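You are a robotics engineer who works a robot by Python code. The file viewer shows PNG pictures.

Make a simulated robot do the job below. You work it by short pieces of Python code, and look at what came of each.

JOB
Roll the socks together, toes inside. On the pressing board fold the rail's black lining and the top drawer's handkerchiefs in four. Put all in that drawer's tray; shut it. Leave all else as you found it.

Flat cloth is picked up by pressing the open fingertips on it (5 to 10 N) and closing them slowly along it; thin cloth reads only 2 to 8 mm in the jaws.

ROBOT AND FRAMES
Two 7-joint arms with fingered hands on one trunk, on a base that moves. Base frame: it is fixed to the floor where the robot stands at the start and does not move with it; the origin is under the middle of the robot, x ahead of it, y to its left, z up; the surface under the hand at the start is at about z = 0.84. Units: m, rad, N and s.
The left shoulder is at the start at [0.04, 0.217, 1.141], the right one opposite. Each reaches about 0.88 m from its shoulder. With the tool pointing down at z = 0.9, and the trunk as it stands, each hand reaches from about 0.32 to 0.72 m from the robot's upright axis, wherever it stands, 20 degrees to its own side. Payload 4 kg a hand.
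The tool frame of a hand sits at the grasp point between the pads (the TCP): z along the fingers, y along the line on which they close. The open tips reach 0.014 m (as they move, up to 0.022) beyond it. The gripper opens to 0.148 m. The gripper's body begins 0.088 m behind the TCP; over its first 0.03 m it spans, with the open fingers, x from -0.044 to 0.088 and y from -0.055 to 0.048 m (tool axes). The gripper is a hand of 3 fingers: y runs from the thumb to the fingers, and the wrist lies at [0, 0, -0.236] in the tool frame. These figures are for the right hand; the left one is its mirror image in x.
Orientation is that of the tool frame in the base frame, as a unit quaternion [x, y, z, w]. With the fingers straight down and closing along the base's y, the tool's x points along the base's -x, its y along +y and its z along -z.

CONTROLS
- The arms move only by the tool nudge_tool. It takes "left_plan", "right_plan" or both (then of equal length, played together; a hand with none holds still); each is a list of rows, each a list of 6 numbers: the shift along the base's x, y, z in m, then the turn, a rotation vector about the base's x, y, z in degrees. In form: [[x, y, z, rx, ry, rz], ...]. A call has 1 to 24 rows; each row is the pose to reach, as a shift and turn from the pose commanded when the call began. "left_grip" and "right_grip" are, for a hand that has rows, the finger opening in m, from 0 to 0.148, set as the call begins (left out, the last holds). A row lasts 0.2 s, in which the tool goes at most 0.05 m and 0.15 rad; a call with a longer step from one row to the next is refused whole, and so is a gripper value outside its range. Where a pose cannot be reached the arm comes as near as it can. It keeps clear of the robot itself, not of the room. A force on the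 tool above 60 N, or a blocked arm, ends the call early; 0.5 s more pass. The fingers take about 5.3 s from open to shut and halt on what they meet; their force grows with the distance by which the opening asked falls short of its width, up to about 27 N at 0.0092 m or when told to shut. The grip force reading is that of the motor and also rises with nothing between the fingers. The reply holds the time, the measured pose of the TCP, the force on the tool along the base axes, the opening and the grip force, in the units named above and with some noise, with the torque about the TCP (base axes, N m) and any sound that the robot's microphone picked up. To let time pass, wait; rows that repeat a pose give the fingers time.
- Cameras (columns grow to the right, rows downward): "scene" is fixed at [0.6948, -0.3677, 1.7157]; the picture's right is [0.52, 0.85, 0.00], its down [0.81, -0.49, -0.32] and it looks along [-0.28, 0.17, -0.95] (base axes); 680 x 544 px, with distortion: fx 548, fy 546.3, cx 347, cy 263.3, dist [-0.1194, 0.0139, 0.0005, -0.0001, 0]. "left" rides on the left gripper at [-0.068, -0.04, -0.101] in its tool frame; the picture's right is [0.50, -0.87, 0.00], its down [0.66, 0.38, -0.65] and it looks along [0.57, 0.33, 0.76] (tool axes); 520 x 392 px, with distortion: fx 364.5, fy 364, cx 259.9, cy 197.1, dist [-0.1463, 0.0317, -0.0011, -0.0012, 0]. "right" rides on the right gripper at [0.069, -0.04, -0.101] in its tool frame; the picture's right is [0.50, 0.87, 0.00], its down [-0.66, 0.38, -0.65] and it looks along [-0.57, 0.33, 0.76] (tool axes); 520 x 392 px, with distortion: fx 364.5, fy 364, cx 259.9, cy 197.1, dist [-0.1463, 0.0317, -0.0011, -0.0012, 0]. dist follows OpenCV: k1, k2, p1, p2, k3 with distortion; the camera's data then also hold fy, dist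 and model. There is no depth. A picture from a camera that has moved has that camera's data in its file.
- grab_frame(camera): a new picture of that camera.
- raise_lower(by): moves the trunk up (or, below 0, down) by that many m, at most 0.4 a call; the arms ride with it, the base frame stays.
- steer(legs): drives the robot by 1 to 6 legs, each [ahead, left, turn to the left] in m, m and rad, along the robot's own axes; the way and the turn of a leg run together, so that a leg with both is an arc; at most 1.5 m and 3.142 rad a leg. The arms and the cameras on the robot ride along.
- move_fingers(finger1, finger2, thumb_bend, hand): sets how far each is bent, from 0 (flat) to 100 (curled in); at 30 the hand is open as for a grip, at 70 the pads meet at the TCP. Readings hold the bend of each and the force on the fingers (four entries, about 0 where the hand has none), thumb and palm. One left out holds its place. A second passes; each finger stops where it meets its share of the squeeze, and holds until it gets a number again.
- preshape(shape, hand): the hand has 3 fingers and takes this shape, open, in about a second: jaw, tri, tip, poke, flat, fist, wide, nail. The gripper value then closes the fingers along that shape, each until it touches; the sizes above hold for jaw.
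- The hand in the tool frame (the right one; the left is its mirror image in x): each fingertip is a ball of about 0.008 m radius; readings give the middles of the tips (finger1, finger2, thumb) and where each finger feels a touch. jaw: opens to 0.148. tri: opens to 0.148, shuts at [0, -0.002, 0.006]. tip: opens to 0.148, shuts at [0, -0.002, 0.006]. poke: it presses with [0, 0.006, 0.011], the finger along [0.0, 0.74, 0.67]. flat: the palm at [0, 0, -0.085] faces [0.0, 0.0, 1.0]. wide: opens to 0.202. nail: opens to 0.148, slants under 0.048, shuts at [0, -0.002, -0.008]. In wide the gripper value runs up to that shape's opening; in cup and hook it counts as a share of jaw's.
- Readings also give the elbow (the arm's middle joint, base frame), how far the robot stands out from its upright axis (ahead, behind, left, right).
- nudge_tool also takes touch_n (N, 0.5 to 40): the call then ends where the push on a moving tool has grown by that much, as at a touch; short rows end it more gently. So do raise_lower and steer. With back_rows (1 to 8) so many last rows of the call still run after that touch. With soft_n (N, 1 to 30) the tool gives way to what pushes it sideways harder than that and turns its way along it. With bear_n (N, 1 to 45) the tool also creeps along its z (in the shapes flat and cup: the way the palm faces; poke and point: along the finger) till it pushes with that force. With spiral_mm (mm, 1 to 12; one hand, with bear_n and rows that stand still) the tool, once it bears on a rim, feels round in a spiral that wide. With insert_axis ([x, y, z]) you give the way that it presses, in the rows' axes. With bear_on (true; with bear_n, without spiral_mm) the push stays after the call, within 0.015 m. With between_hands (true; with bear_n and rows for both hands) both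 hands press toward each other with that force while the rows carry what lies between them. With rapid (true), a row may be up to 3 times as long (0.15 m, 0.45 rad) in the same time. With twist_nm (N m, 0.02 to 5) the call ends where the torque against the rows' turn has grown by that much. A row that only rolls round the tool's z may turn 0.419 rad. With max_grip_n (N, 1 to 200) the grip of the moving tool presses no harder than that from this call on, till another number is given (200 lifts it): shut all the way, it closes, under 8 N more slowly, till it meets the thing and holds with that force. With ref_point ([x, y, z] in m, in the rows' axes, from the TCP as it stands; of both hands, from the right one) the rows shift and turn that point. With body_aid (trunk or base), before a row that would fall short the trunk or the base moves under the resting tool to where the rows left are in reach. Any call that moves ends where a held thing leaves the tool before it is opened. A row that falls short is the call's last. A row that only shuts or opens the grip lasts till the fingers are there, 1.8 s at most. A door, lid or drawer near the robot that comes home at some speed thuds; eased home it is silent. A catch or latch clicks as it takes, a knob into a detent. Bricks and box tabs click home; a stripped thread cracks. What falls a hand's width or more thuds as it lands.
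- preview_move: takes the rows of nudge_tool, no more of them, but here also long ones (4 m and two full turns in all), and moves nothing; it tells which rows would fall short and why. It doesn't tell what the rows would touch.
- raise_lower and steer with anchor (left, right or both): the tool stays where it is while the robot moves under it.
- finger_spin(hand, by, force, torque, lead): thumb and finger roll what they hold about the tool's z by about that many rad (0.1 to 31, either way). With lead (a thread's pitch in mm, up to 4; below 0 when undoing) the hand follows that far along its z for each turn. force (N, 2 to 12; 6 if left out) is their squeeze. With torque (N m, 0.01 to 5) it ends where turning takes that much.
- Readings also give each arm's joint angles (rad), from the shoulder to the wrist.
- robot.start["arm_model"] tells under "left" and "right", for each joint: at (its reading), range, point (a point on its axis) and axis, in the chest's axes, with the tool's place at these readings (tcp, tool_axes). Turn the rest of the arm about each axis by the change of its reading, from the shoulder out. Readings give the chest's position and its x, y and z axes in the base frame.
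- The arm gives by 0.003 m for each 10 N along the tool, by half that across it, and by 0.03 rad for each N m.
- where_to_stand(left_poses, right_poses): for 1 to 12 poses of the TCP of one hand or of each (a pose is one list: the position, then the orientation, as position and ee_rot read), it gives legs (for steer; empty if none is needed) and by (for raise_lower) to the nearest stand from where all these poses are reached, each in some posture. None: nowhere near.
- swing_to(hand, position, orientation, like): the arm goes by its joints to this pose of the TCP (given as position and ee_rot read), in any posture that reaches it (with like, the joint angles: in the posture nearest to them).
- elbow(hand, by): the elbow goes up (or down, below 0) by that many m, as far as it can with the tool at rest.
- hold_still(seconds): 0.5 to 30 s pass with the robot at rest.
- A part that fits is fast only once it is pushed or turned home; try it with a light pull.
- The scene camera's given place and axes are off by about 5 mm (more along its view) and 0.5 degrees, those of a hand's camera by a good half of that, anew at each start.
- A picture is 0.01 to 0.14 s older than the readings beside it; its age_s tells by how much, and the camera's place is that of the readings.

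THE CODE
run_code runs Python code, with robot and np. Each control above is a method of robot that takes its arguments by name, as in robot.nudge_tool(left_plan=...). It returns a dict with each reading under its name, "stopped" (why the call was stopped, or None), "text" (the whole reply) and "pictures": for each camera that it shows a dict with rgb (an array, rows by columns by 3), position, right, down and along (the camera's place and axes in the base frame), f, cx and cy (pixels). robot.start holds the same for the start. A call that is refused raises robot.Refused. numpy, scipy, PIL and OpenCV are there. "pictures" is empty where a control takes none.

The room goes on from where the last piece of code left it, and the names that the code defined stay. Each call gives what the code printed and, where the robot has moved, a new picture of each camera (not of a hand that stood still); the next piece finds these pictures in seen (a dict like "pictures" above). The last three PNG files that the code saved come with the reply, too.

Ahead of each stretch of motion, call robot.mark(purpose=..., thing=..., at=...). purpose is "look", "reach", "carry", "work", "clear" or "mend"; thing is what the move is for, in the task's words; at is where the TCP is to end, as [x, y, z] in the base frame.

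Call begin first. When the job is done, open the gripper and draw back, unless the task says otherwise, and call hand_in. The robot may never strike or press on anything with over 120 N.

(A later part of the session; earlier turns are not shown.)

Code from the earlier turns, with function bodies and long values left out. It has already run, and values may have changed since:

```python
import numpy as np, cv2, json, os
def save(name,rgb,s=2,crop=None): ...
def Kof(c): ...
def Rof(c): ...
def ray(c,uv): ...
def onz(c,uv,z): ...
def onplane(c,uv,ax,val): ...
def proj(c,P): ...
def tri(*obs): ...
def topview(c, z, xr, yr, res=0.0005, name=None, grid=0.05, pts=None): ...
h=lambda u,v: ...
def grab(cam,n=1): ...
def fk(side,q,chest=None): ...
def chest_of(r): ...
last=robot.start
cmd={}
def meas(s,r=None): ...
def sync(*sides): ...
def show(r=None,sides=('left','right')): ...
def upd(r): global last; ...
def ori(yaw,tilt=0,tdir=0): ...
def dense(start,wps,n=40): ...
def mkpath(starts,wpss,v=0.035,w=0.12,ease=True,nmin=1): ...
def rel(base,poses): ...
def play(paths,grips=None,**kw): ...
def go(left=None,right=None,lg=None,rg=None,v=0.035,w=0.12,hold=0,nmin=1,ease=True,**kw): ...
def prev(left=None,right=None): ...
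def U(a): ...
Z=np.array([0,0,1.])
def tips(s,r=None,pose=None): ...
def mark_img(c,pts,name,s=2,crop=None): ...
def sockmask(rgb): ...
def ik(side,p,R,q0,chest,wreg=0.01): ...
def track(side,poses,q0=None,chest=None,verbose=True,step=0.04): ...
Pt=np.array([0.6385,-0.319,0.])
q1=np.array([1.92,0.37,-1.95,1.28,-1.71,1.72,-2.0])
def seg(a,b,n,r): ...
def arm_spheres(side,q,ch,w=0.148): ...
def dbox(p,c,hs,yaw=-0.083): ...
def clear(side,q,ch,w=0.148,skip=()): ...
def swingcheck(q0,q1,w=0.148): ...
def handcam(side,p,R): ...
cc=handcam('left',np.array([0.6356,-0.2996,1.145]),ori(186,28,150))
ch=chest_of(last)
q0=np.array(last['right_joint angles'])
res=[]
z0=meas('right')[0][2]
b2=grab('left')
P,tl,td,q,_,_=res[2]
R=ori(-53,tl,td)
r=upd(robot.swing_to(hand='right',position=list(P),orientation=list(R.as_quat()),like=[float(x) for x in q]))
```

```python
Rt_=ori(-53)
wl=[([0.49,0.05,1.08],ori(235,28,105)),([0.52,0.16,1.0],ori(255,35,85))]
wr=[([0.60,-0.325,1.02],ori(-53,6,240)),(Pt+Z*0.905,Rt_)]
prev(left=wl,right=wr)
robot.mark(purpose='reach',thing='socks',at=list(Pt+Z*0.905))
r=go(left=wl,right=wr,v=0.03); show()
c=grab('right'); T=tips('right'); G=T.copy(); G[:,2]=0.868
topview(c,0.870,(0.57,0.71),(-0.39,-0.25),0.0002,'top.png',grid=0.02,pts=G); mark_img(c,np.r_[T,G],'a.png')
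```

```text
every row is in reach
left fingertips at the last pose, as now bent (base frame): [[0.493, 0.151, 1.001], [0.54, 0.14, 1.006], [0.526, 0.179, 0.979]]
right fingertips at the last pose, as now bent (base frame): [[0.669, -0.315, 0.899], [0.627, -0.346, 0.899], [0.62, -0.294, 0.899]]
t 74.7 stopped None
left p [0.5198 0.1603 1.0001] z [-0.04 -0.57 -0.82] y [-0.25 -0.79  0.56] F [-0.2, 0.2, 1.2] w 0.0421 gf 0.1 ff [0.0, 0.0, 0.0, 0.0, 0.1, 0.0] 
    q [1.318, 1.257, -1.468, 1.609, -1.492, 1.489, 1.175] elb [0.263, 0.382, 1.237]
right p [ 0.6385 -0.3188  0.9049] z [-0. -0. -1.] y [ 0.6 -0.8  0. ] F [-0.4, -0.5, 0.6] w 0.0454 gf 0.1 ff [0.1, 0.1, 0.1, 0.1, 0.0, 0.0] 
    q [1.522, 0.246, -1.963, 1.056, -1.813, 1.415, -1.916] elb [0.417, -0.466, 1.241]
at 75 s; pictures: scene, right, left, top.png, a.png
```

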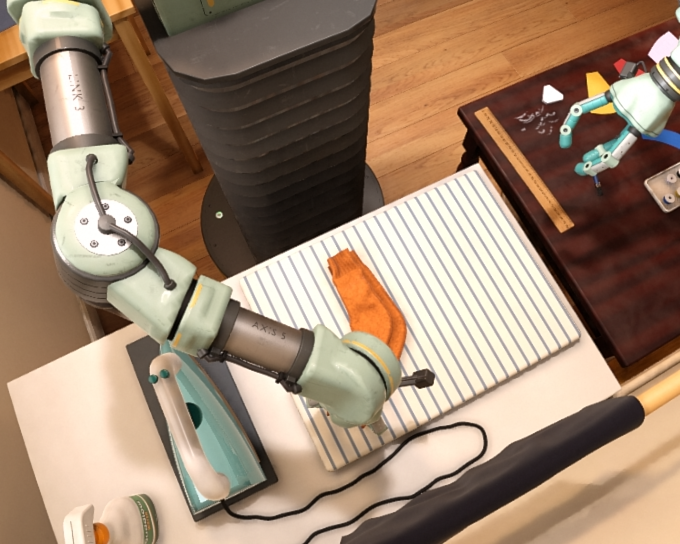

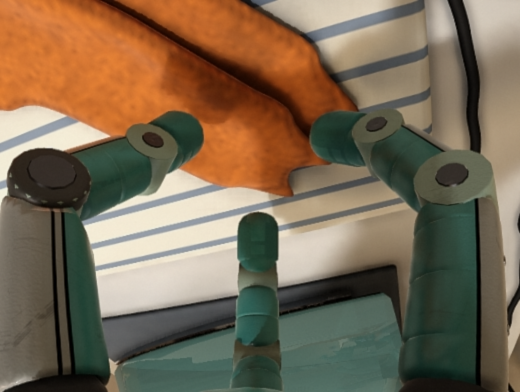

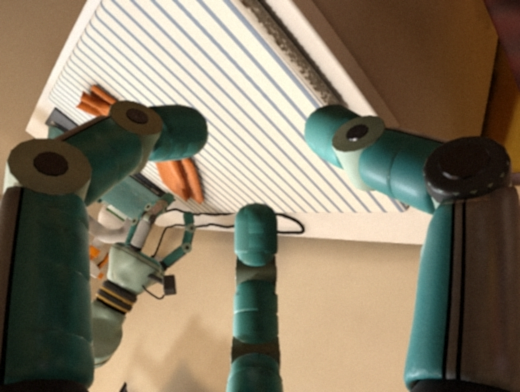

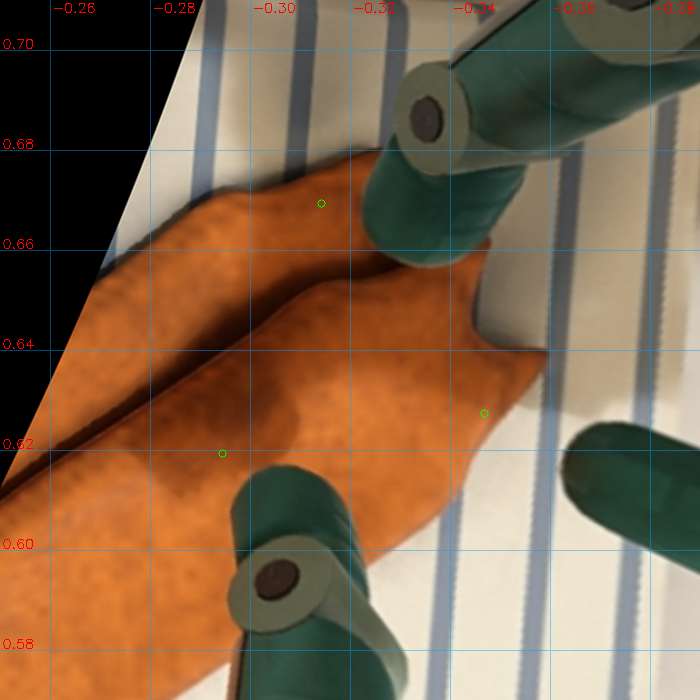

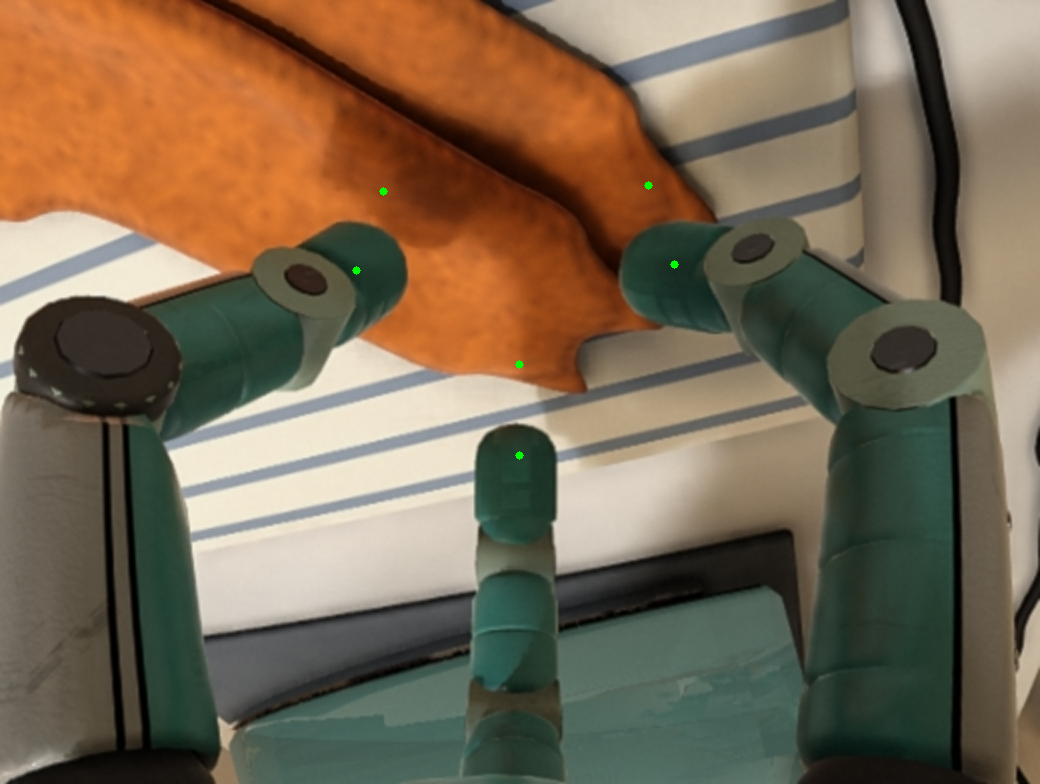

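```python
Pt2=Pt+U(127)*0.003+U(37)*0.001
robot.mark(purpose='reach',thing='socks',at=list(Pt2+Z*0.879))
r=go(right=[(Pt2+Z*0.887,Rt_)],v=0.008)
r=go(right=[(Pt2+Z*0.887,Rt_)],hold=4,bear_n=8); show(sides=['right'])
c0=grab('right')
r=go(right=[cmd['right']],rg=0.0,hold=1,bear_n=8); show(sides=['right']); print(r['right_fingertips'])
c1=grab('right'); save('a.png',c0['rgb'],2); save('b.png',c1['rgb'],2)
```

```text
t 77.2 stopped None
right p [ 0.6376 -0.3155  0.8786] z [-0.  0. -1.] y [ 0.61 -0.8  -0.  ] F [-0.4, -0.8, 7.4] w 0.0461 gf 0.1 ff [0.0, 0.0, 0.0, 0.1, 0.1, 0.0] 
    q [1.47, 0.223, -1.962, 1.002, -1.815, 1.379, -1.925] elb [0.416, -0.458, 1.222]
t 79.9 stopped None
right p [ 0.6382 -0.316   0.877 ] z [-0. -0. -1.] y [ 0.6 -0.8  0. ] F [1.0, -1.0, 5.4] w 0.0184 gf 27.0 ff [0.0, 0.0, 0.0, 0.1, 0.0, 0.0] 
    q [1.47, 0.223, -1.965, 1.007, -1.822, 1.375, -1.916] elb [0.417, -0.458, 1.221]
[[0.0085, -0.0011, 0.0043], [-0.0076, -0.0021, 0.0049], [-0.0001, -0.0167, 0.0019]]
at 80 s; pictures: scene, right, a.png, b.png
```

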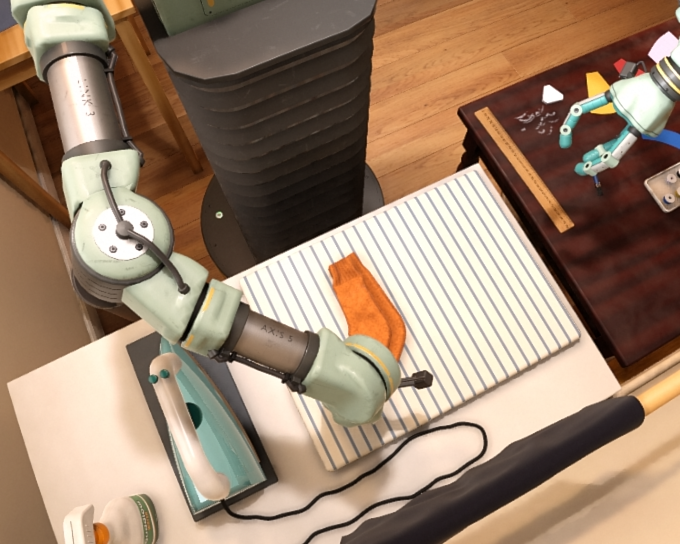

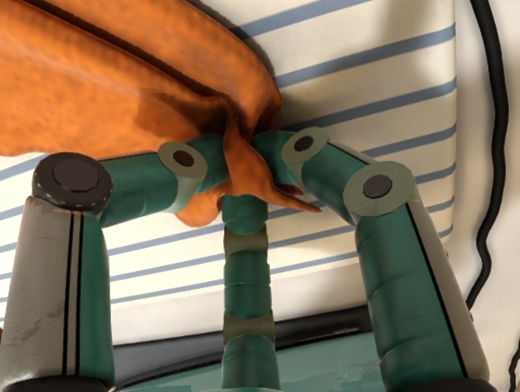

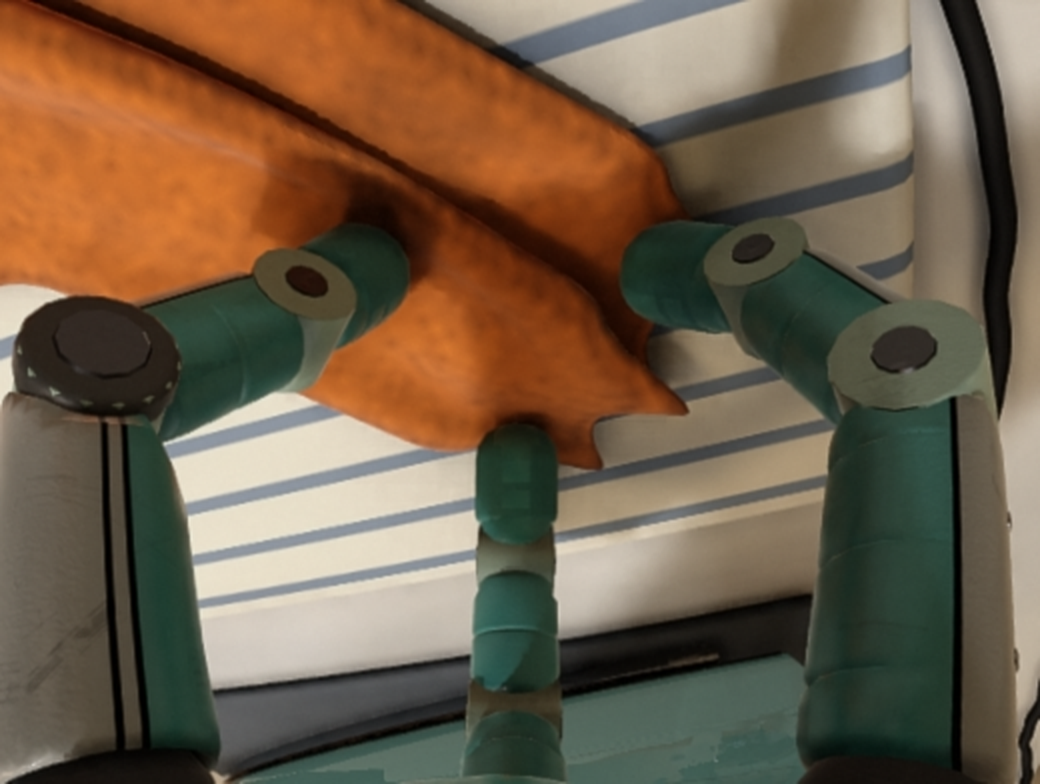

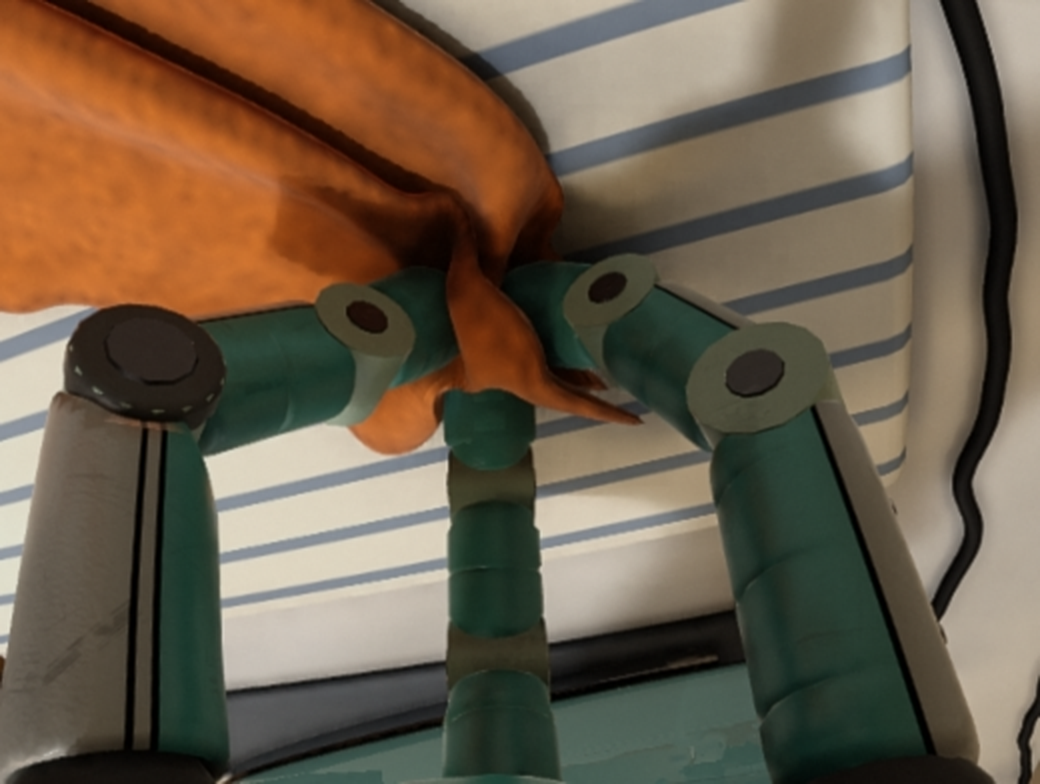

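```python
robot.mark(purpose='carry',thing='socks',at=[0.575,-0.255,1.03])
r=go(right=[(Pt2+Z*0.905+U(127)*0.003,Rt_),([0.61,-0.285,0.97],ori(-53,4,220)),([0.575,-0.255,1.03],ori(-55,8,220))],v=0.022); show(sides=['right'])
b=grab('left'); c=grab('right'); save('a.png',b['rgb'],4,(40,60,300,330)); save('b.png',c['rgb'],2)
```

```text
t 82.4 stopped None
right p [ 0.574  -0.2547  1.0274] z [ 0.1   0.09 -0.99] y [ 0.57 -0.82 -0.01] F [0.3, -0.6, -0.1] w 0.0184 gf 27.3 ff [0.0, 0.1, 0.0, 0.0, 0.0, 0.0] 
    q [1.751, 0.372, -1.868, 1.621, -1.883, 1.429, -1.45] elb [0.4, -0.509, 1.324]
at 82 s; pictures: scene, right, a.png, b.png
```

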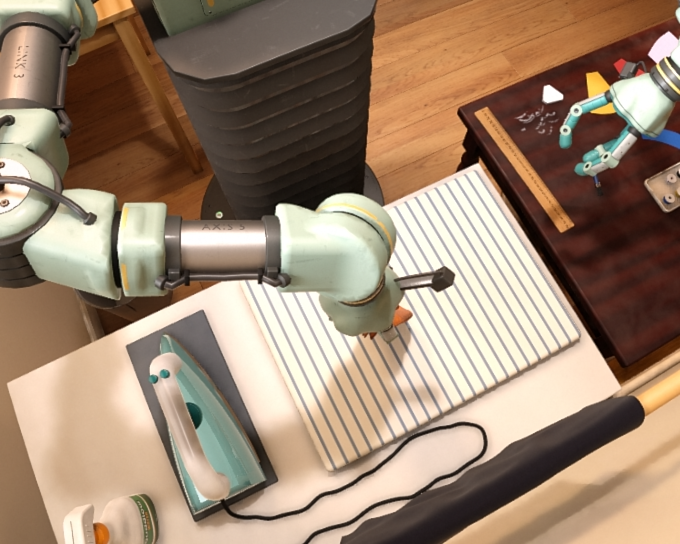

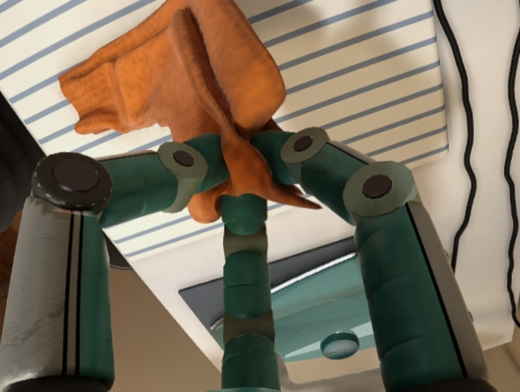

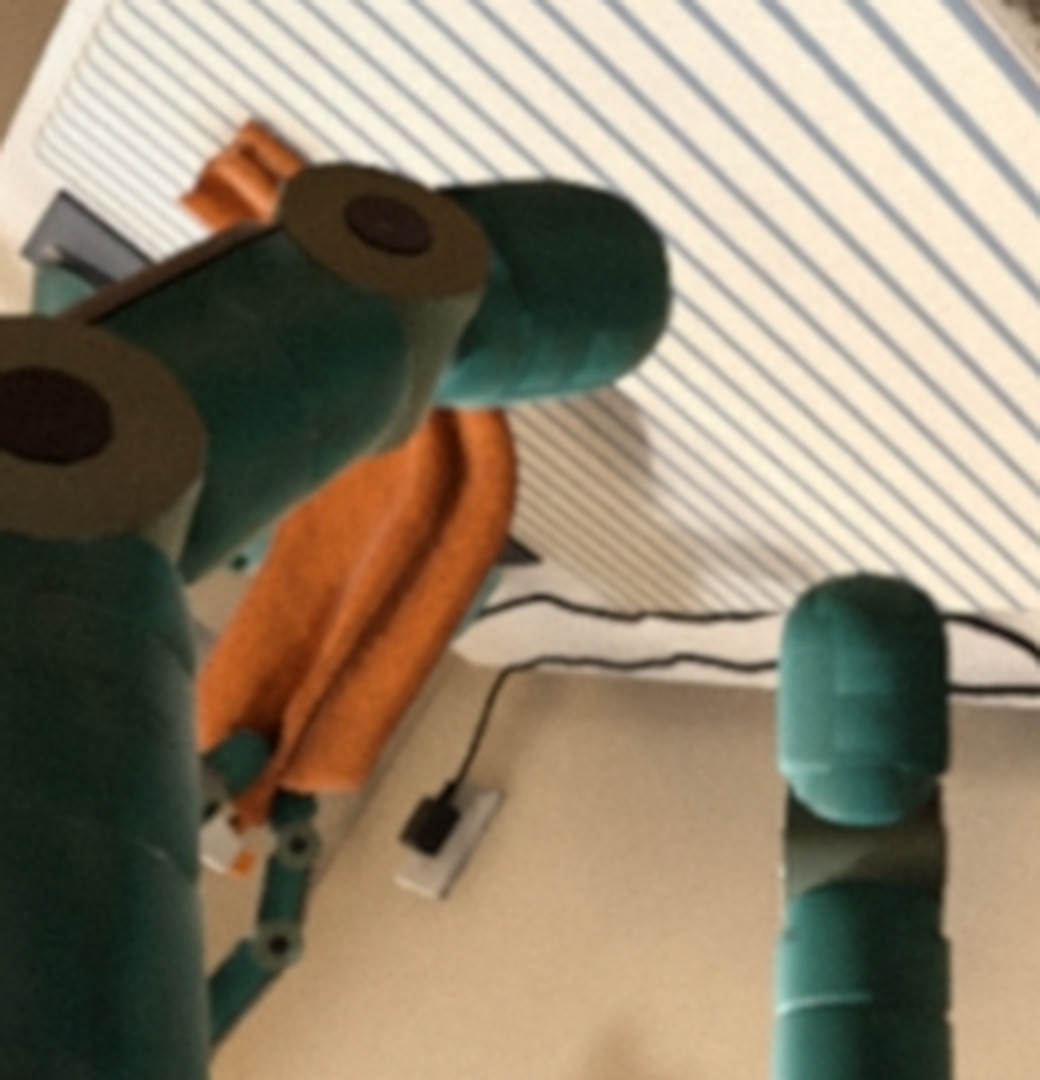

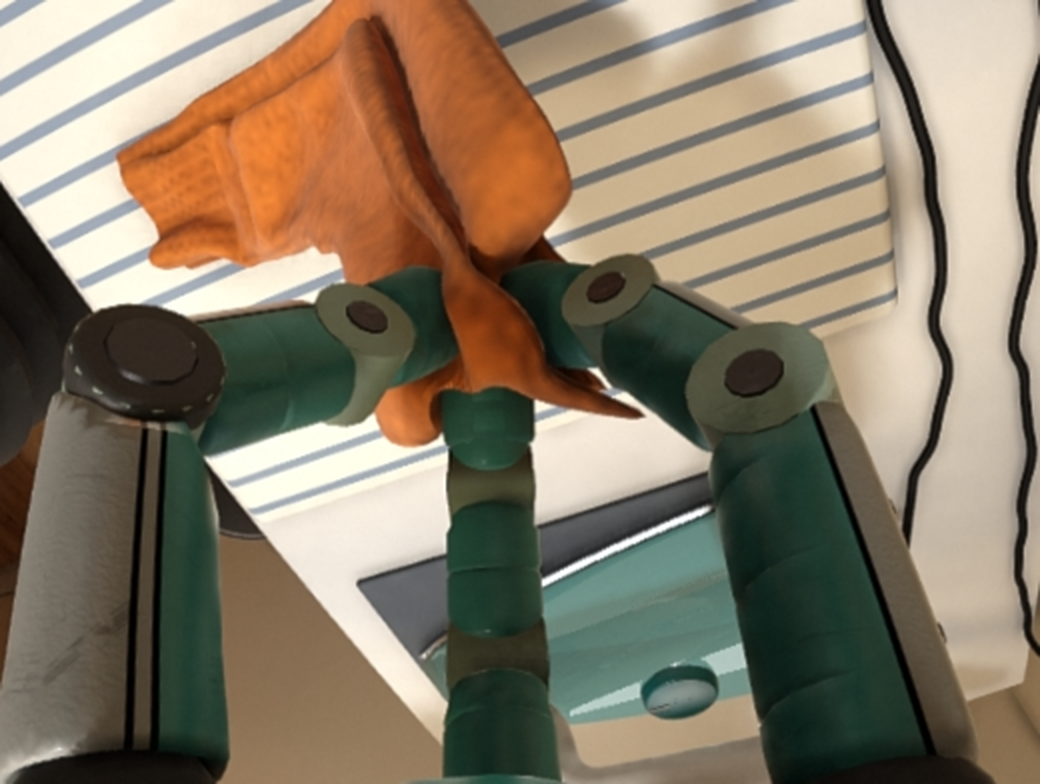

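```python
ZB=0.862
u=U(100); P0=np.array([0.569,-0.232,ZB])
robot.mark(purpose='carry',thing='socks',at=list(P0+Z*0.265))
r=go(right=[([0.545,-0.25,1.10],ori(-62,10,230)),(P0+Z*0.268-u*0.012,ori(-80,12,-90))],v=0.022)
b=grab('left'); c=grab('right'); a=grab('scene'); save('a.png',b['rgb'],4,(40,60,300,392)); save('b.png',c['rgb'],2); show(sides=['right'])
```

```text
t 84.4 stopped None
right p [ 0.5703 -0.2436  1.1277] z [ 0.    0.2  -0.98] y [ 0.17 -0.96 -0.2 ] F [-0.6, -1.0, 0.4] w 0.018 gf 26.8 ff [0.1, 0.0, 0.0, 0.1, 0.0, 0.0] 
    q [1.857, 0.386, -1.74, 1.497, -1.677, 1.62, -1.241] elb [0.389, -0.512, 1.364]
at 86 s; pictures: scene, right, a.png, b.png
```

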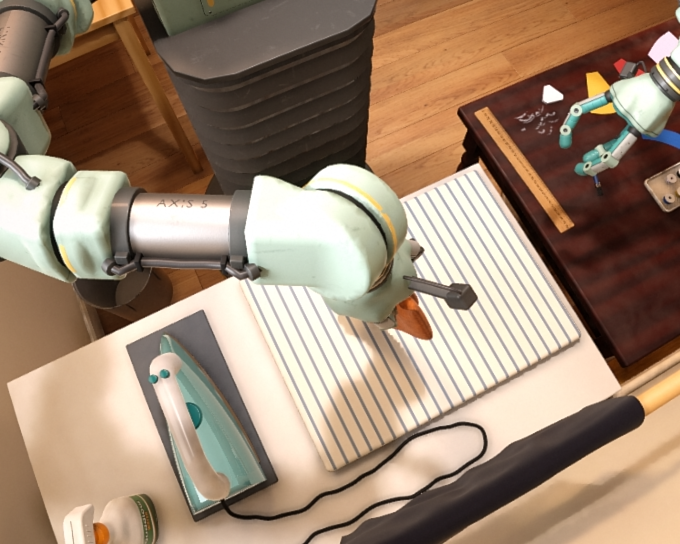

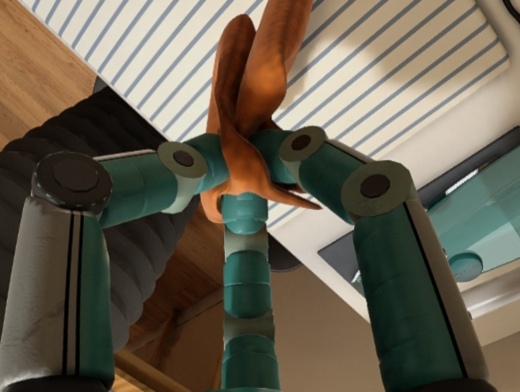

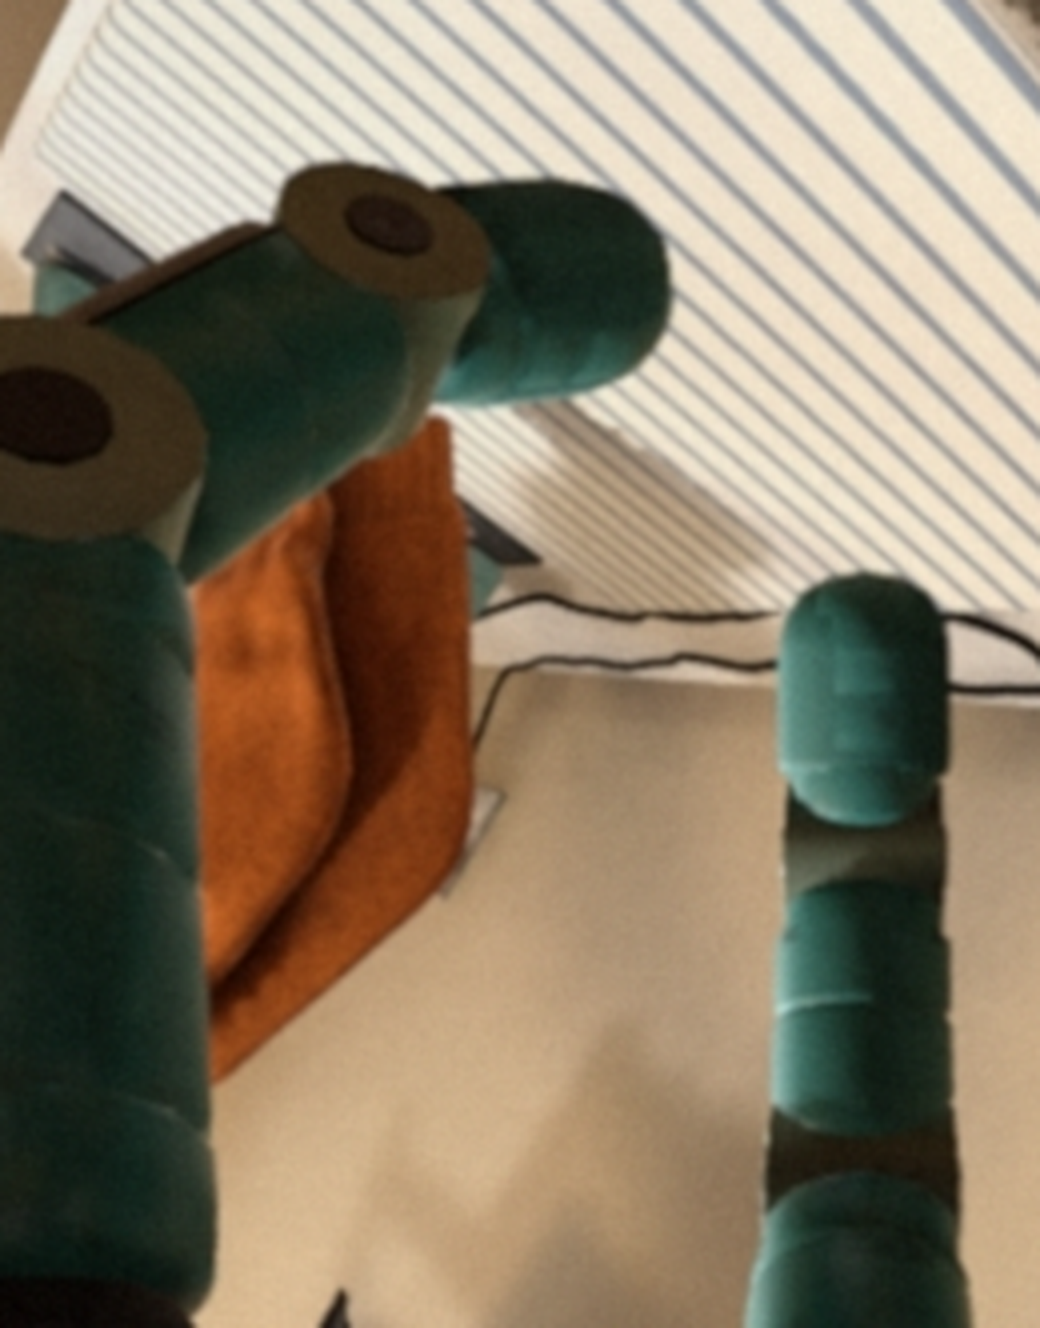

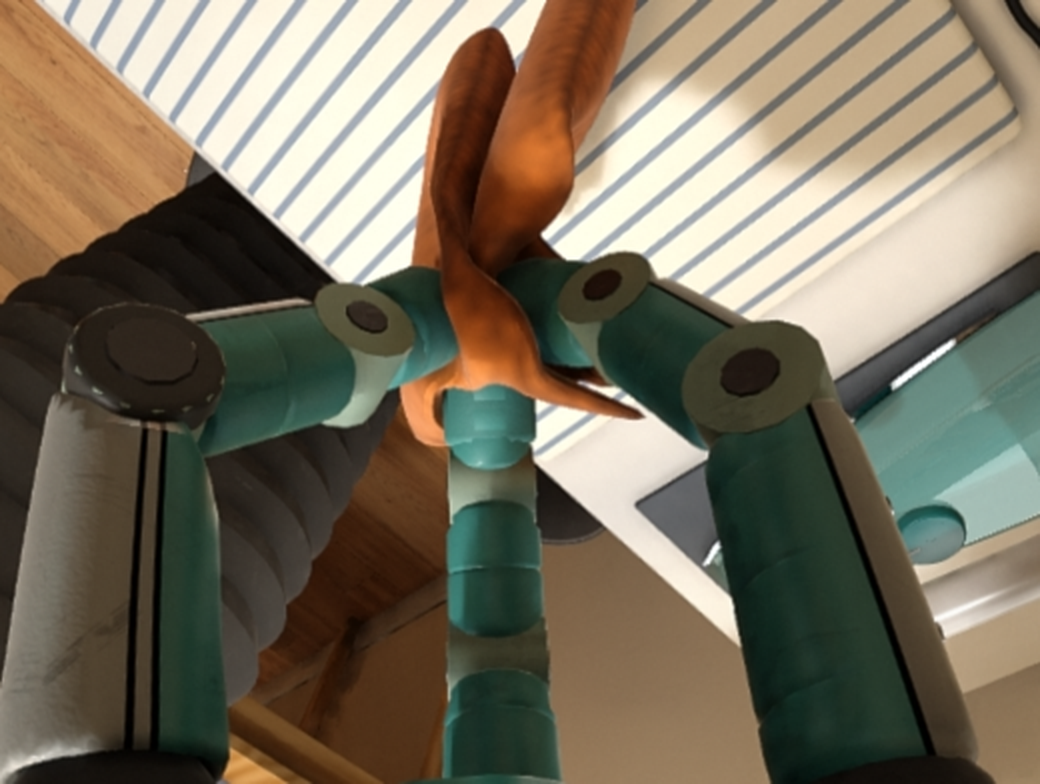

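```python
hp=onz(a,(431,337),1.02); print(hp, np.degrees(np.arctan2(hp[1]+0.237,hp[0]-0.57)))
print('cuff corner',onplane(b,(40+445/4,60+420/4),1,-0.235))
def L(d,hh,yaw,tl): return (P0+u*d+Z*hh,ori(yaw,tl,-85))
wp=[L(0.015,0.243,-88,13),L(0.055,0.220,-90,14),L(0.10,0.185,-90,16),L(0.15,0.135,-88,18),L(0.195,0.09,-82,21),L(0.225,0.058,-76,25)]
prev(right=wp)
robot.mark(purpose='carry',thing='socks',at=list(wp[-1][0]))
r=go(right=wp,v=0.016); show(sides=['right'])
b=grab('left'); c=grab('right'); a=grab('scene'); save('a.png',b['rgb'],2); save('b.png',c['rgb'],2)
```

```text
[ 0.6346 -0.2042  1.02  ] 26.912145820069206
cuff corner [ 0.5556 -0.235   0.8908]
every row is in reach
right fingertips at the last pose, as now bent (base frame): [[0.536, -0.005, 0.915], [0.522, -0.008, 0.914], [0.525, 0.006, 0.923]]
t 92.5 stopped None
right p [ 0.5289 -0.0104  0.9175] z [-0.04  0.42 -0.91] y [ 0.23 -0.88 -0.41] F [-0.4, -1.4, 1.1] w 0.018 gf 27.6 ff [0.1, 0.1, 0.1, 0.0, 0.0, 0.0] 
    q [1.374, -0.038, -1.728, 1.274, -1.838, 1.143, -0.937] elb [0.421, -0.361, 1.194]
at 93 s; pictures: scene, right, a.png, b.png
```

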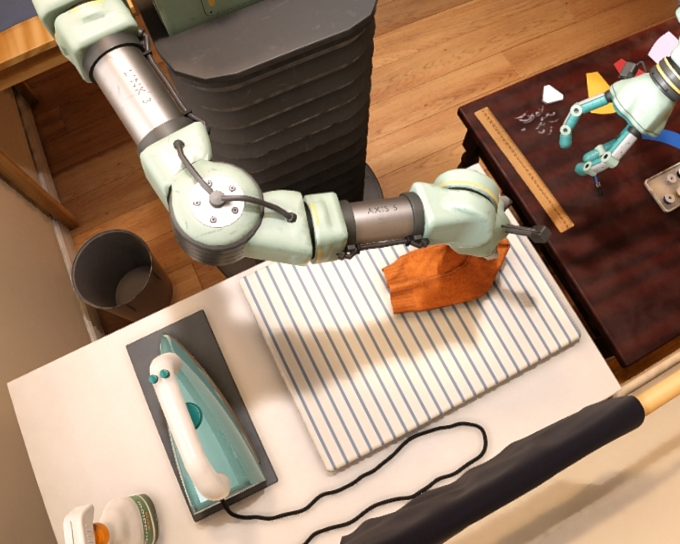

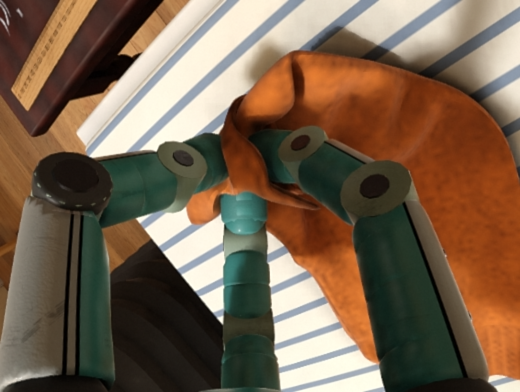

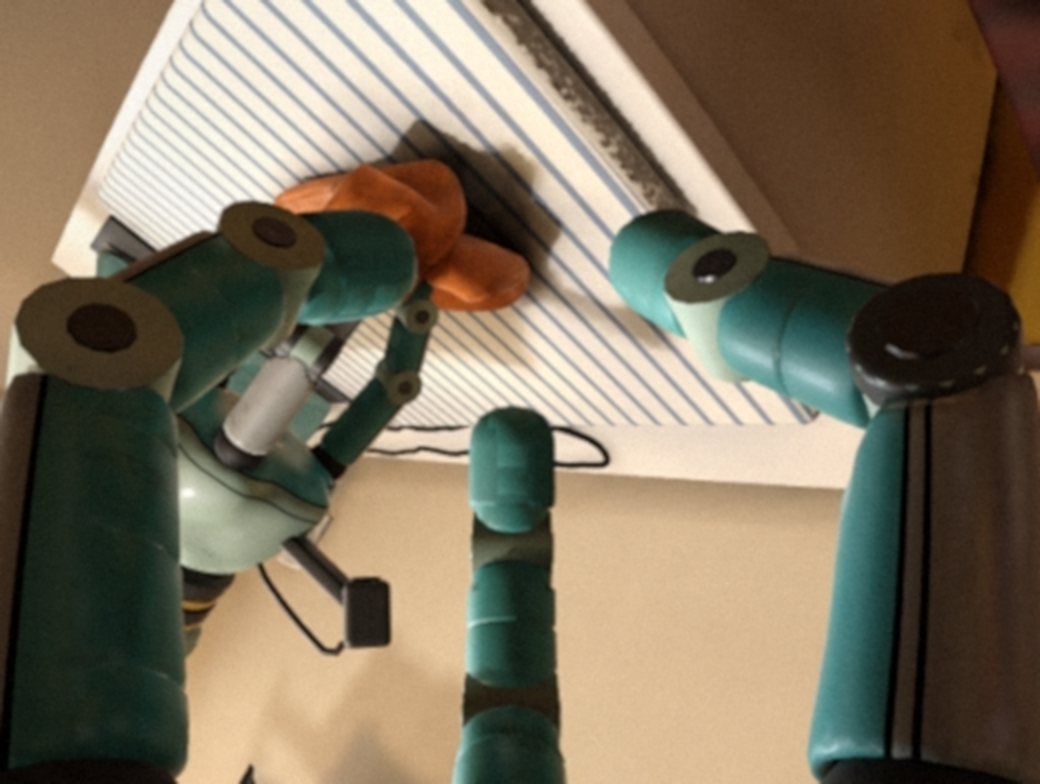

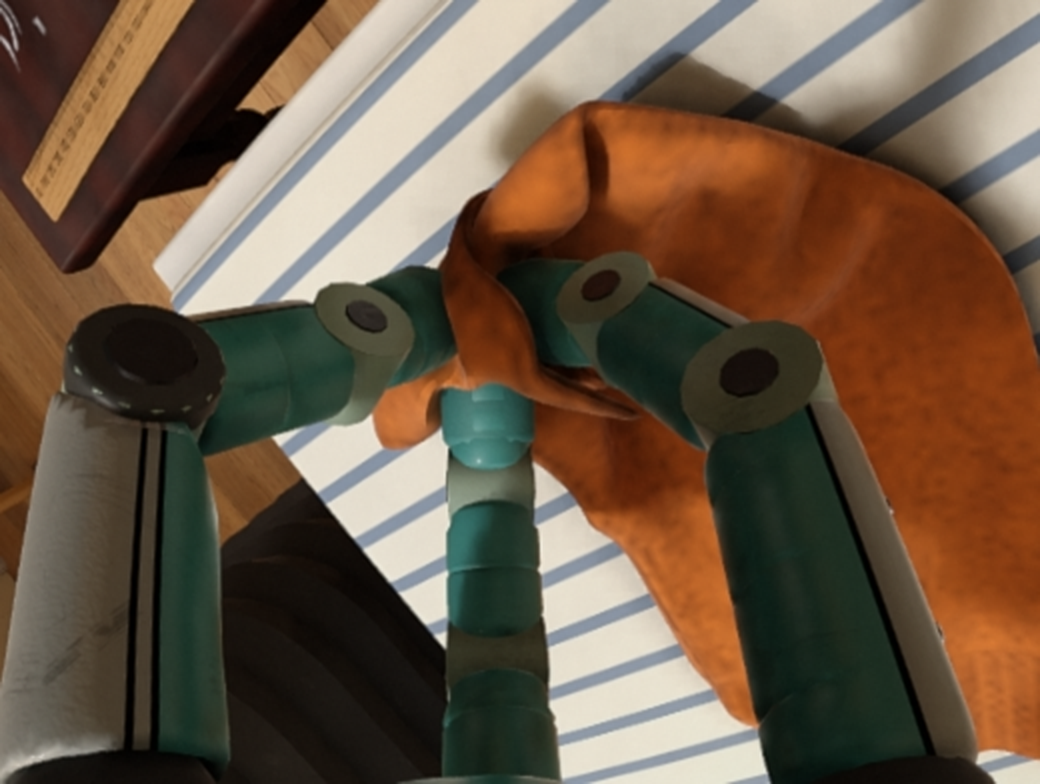

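```python
XR2,YR2=(0.40,0.68),(-0.28,0.10)
topview(a,0.872,XR2,YR2,0.00035,'top.png',grid=0.02)
topview(c,0.872,XR2,YR2,0.00035,'top2.png',grid=0.02)
```

```text
at 93 s; pictures: top.png, top2.png
```

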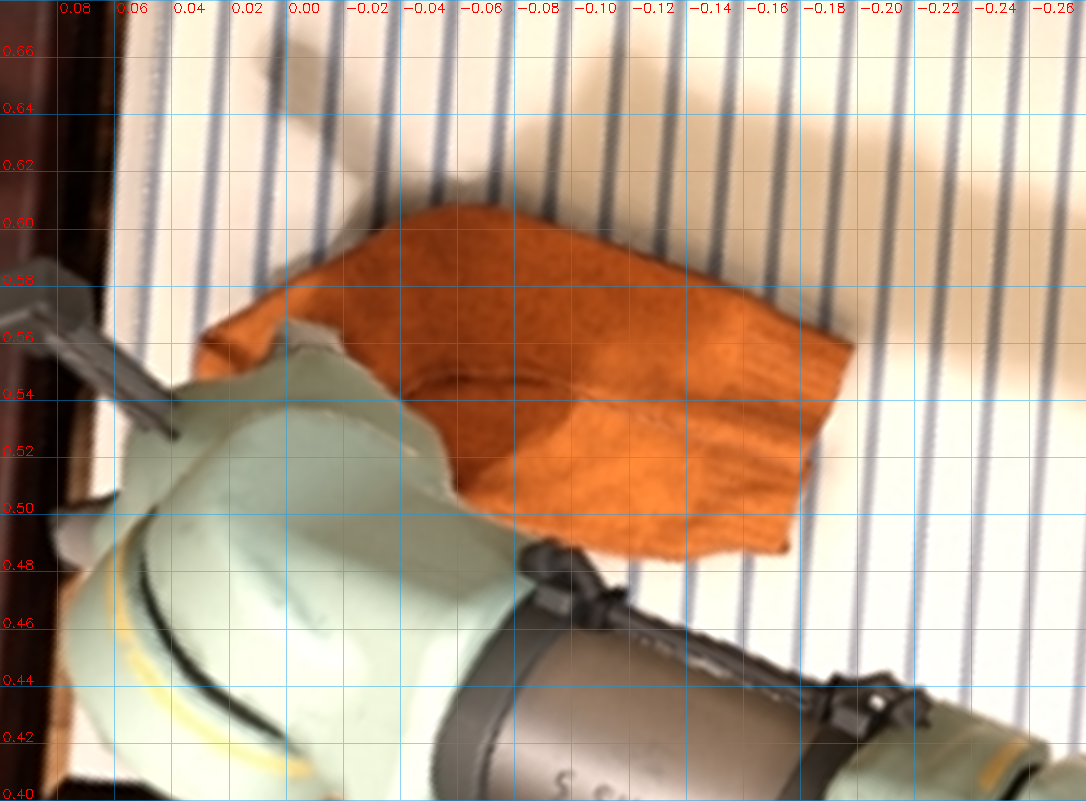

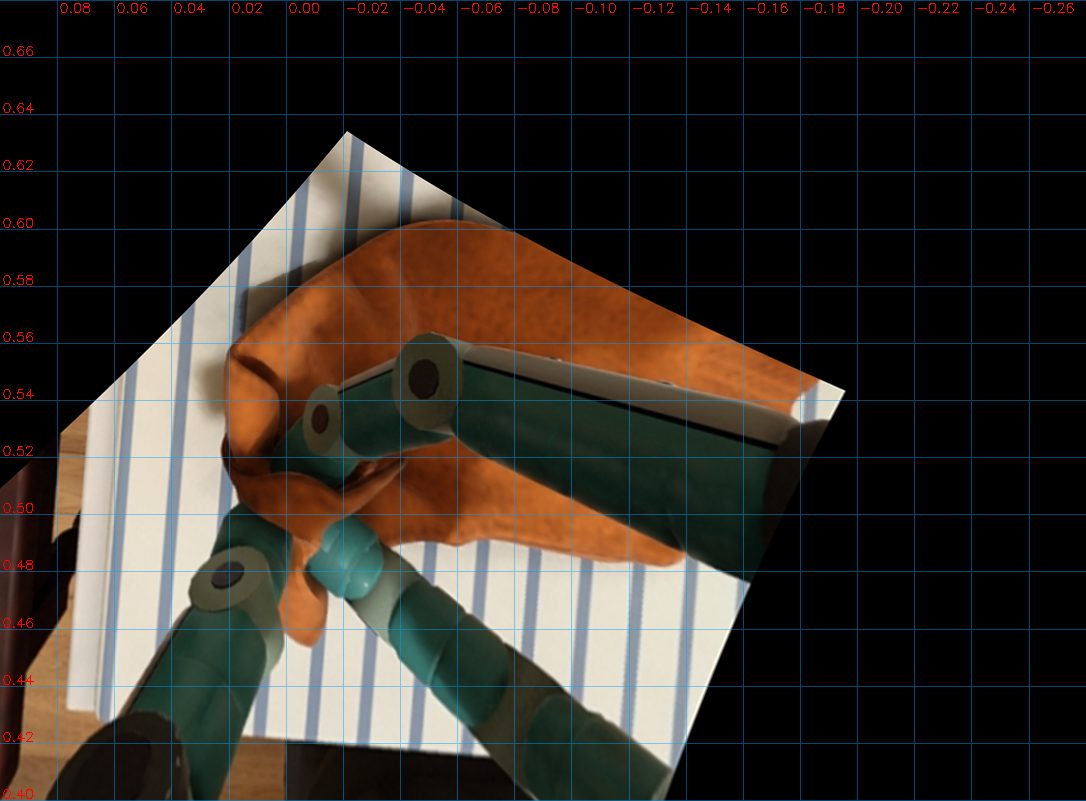

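```python
wp=[([0.535,-0.027,0.914],ori(-74,45,-78)),([0.543,-0.046,0.897],ori(-72,65,-75))]
prev(right=wp); ch=chest_of(last); q=track('right',wp); print({k:round(v,3) for k,v in clear('right',q,ch,0.0).items()})
robot.mark(purpose='work',thing='socks',at=list(wp[-1][0]))
r=go(right=wp,v=0.012,w=0.08); show(sides=['right'])
b=grab('left'); c=grab('right'); a=grab('scene'); save('a.png',a['rgb'],5,(370,190,560,340)); save('b.png',c['rgb'],2); save('c.png',b['rgb'],4,(80,40,320,260))
```

```text
every row is in reach
right fingertips at the last pose, as now bent (base frame): [[0.549, -0.039, 0.895], [0.534, -0.043, 0.894], [0.539, -0.037, 0.909]]
[ 0.54 -0.03  0.91] err 0.000 0.0 q [ 1.17  0.1  -1.51  1.18 -1.58  1.09 -1.4 ] elb [ 0.4  -0.41  1.13] wr [ 0.57 -0.19  1.08]
[ 0.54 -0.05  0.9 ] err 0.000 0.0 q [ 0.99  0.08 -1.3   0.85 -1.32  1.31 -2.04] elb [ 0.37 -0.4   1.08] wr [ 0.6  -0.25  1.  ]
{'handle': np.float64(0.084), 'iron': np.float64(0.092), 'bottle': np.float64(0.252), 'wall': np.float64(0.44), 'top': np.float64(0.036), 'board': np.float64(0.017), 'lining': np.float64(0.176), 'rail': np.float64(0.301)}
t 95.4 stopped None
right p [ 0.5424 -0.0458  0.8939] z [-0.23  0.88 -0.43] y [ 0.16 -0.4  -0.9 ] F [-2.8, 0.1, 2.3] w 0.0169 gf 27.1 ff [0.1, 0.1, 0.0, 0.1, 0.0, 0.1] 
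    q [0.991, 0.098, -1.325, 0.89, -1.292, 1.262, -2.007] elb [0.372, -0.407, 1.075]
at 95 s; pictures: scene, right, a.png, b.png, c.png
```

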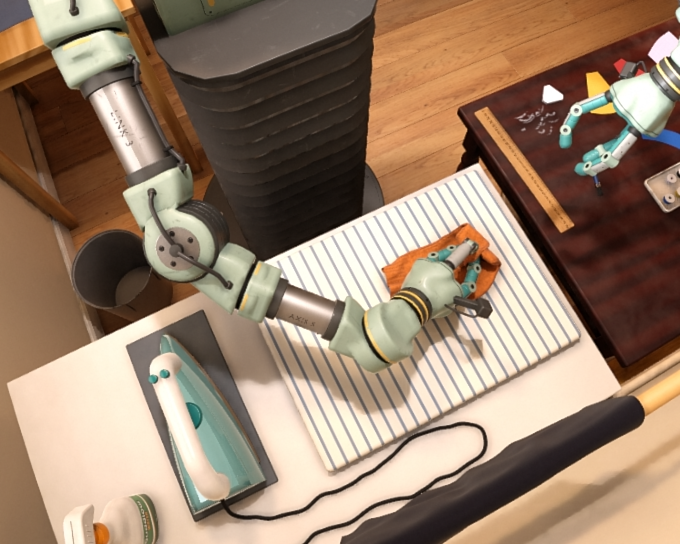

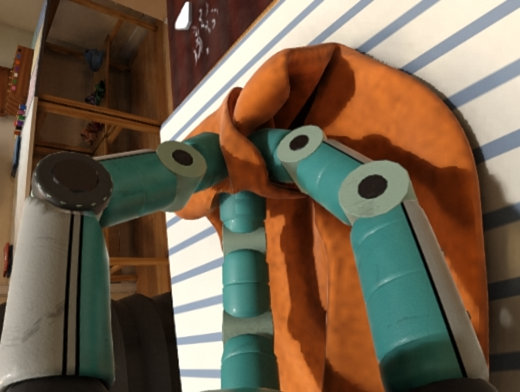

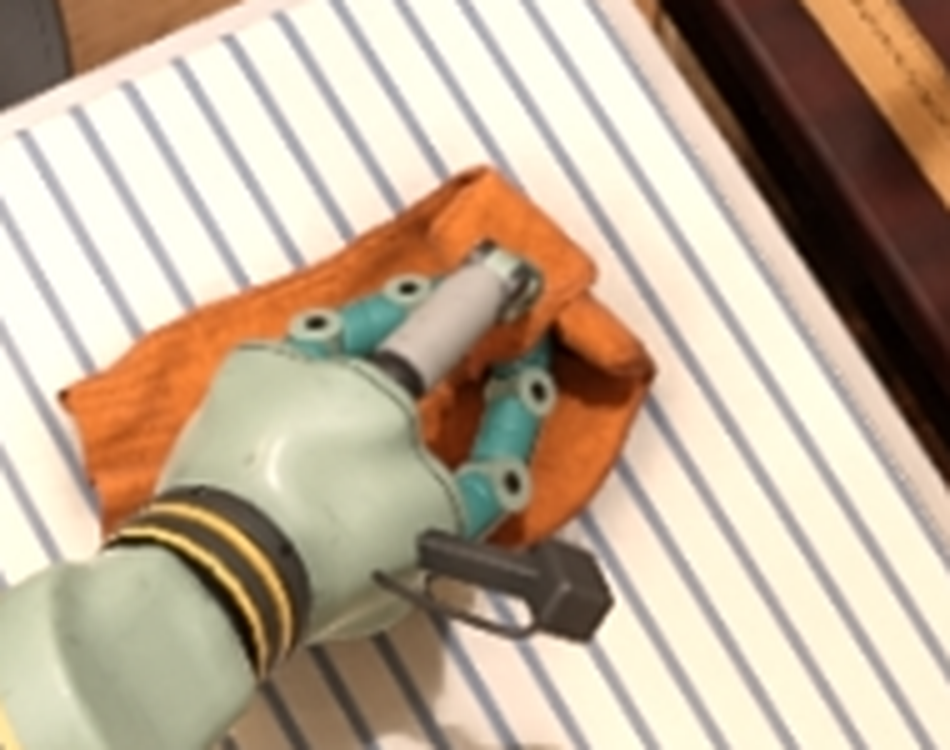

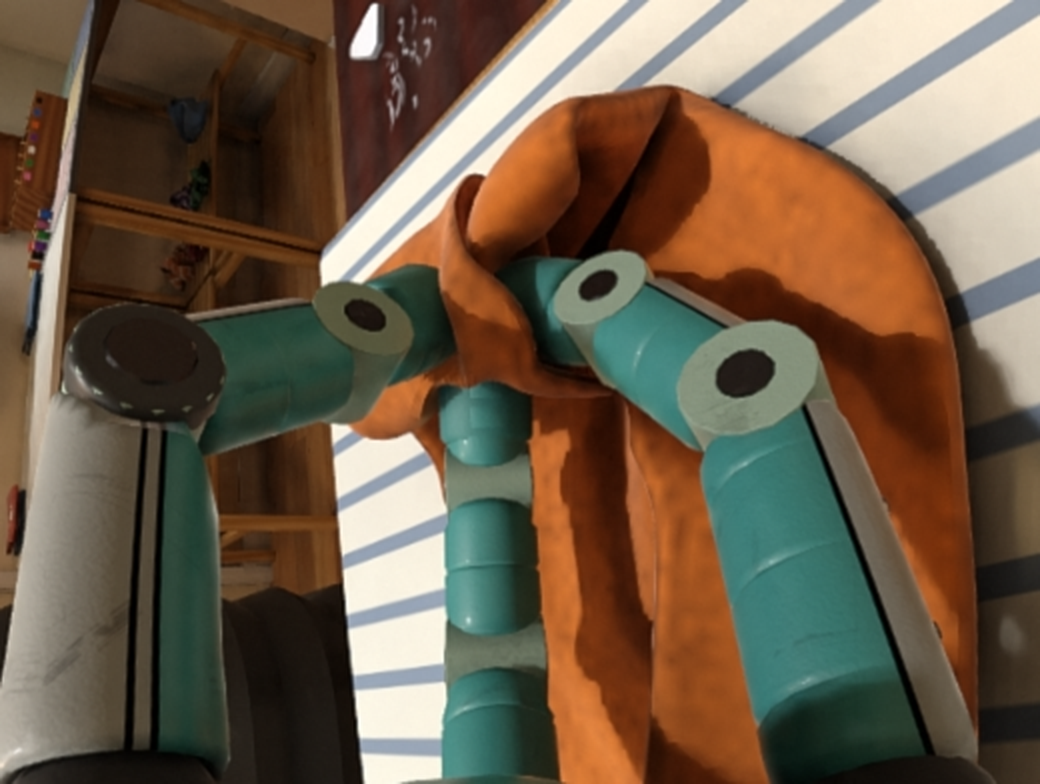

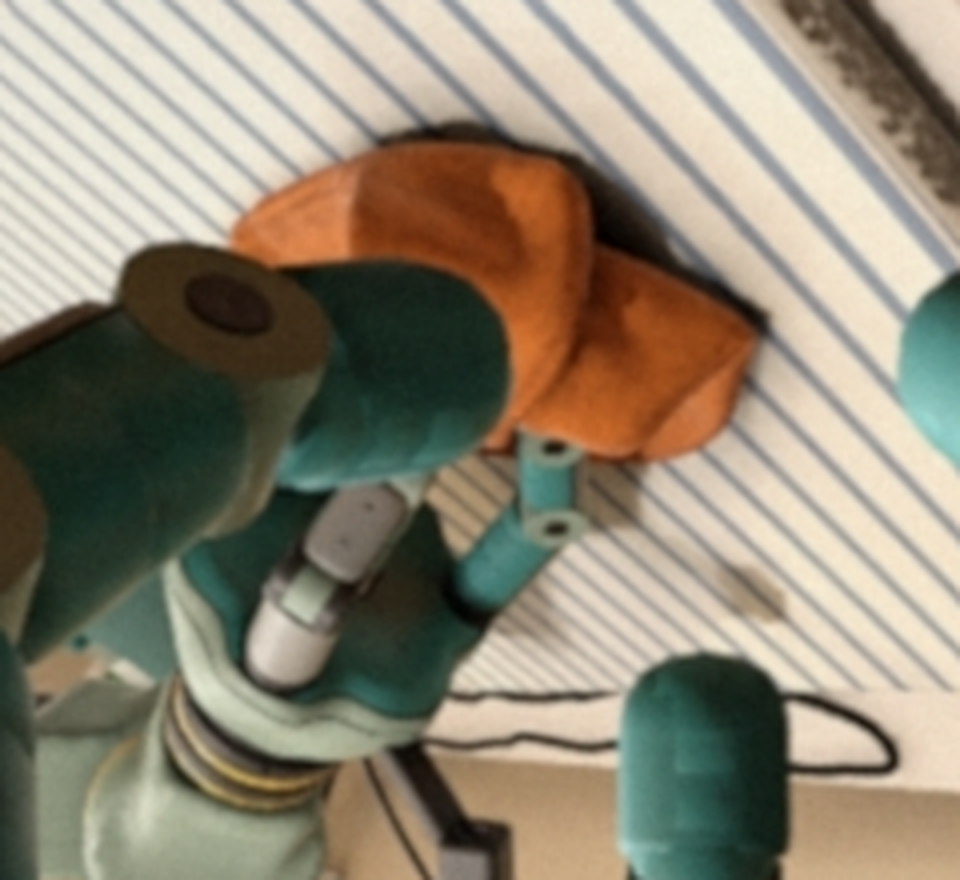

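```python
p,R=cmd['right']
robot.mark(purpose='clear',thing='socks',at=[0.53,-0.20,0.99])
r=go(right=[(p+Z*0.007,R)],rg=0.04,nmin=4,hold=2)
c0=grab('right')
r=go(right=[(p+U(-75)*0.035+Z*0.018,ori(-72,62,-75)),([0.54,-0.14,0.96],ori(-66,45,-85)),([0.51,-0.20,1.0],ori(-60,25,-120))],rg=0.10,v=0.025); show(sides=['right'])
b=grab('left'); c=grab('right'); a=grab('scene'); save('b.png',c0['rgb'],2); save('c.png',b['rgb'],4,(80,40,320,260))
topview(a,0.875,XR2,YR2,0.00035,'top.png',grid=0.02)
```

```text
t 99.7 stopped None
right p [ 0.5096 -0.1994  0.9979] z [ 0.22  0.37 -0.91] y [ 0.52 -0.83 -0.21] F [0.3, 0.7, 1.6] w 0.0994 gf 0.0 ff [0.1, 0.0, 0.1, 0.0, 0.0, 0.0] 
    q [1.529, 0.511, -1.707, 2.002, -2.194, 1.22, -0.948] elb [0.382, -0.554, 1.252]
at 100 s; pictures: scene, right, b.png, c.png, top.png
```

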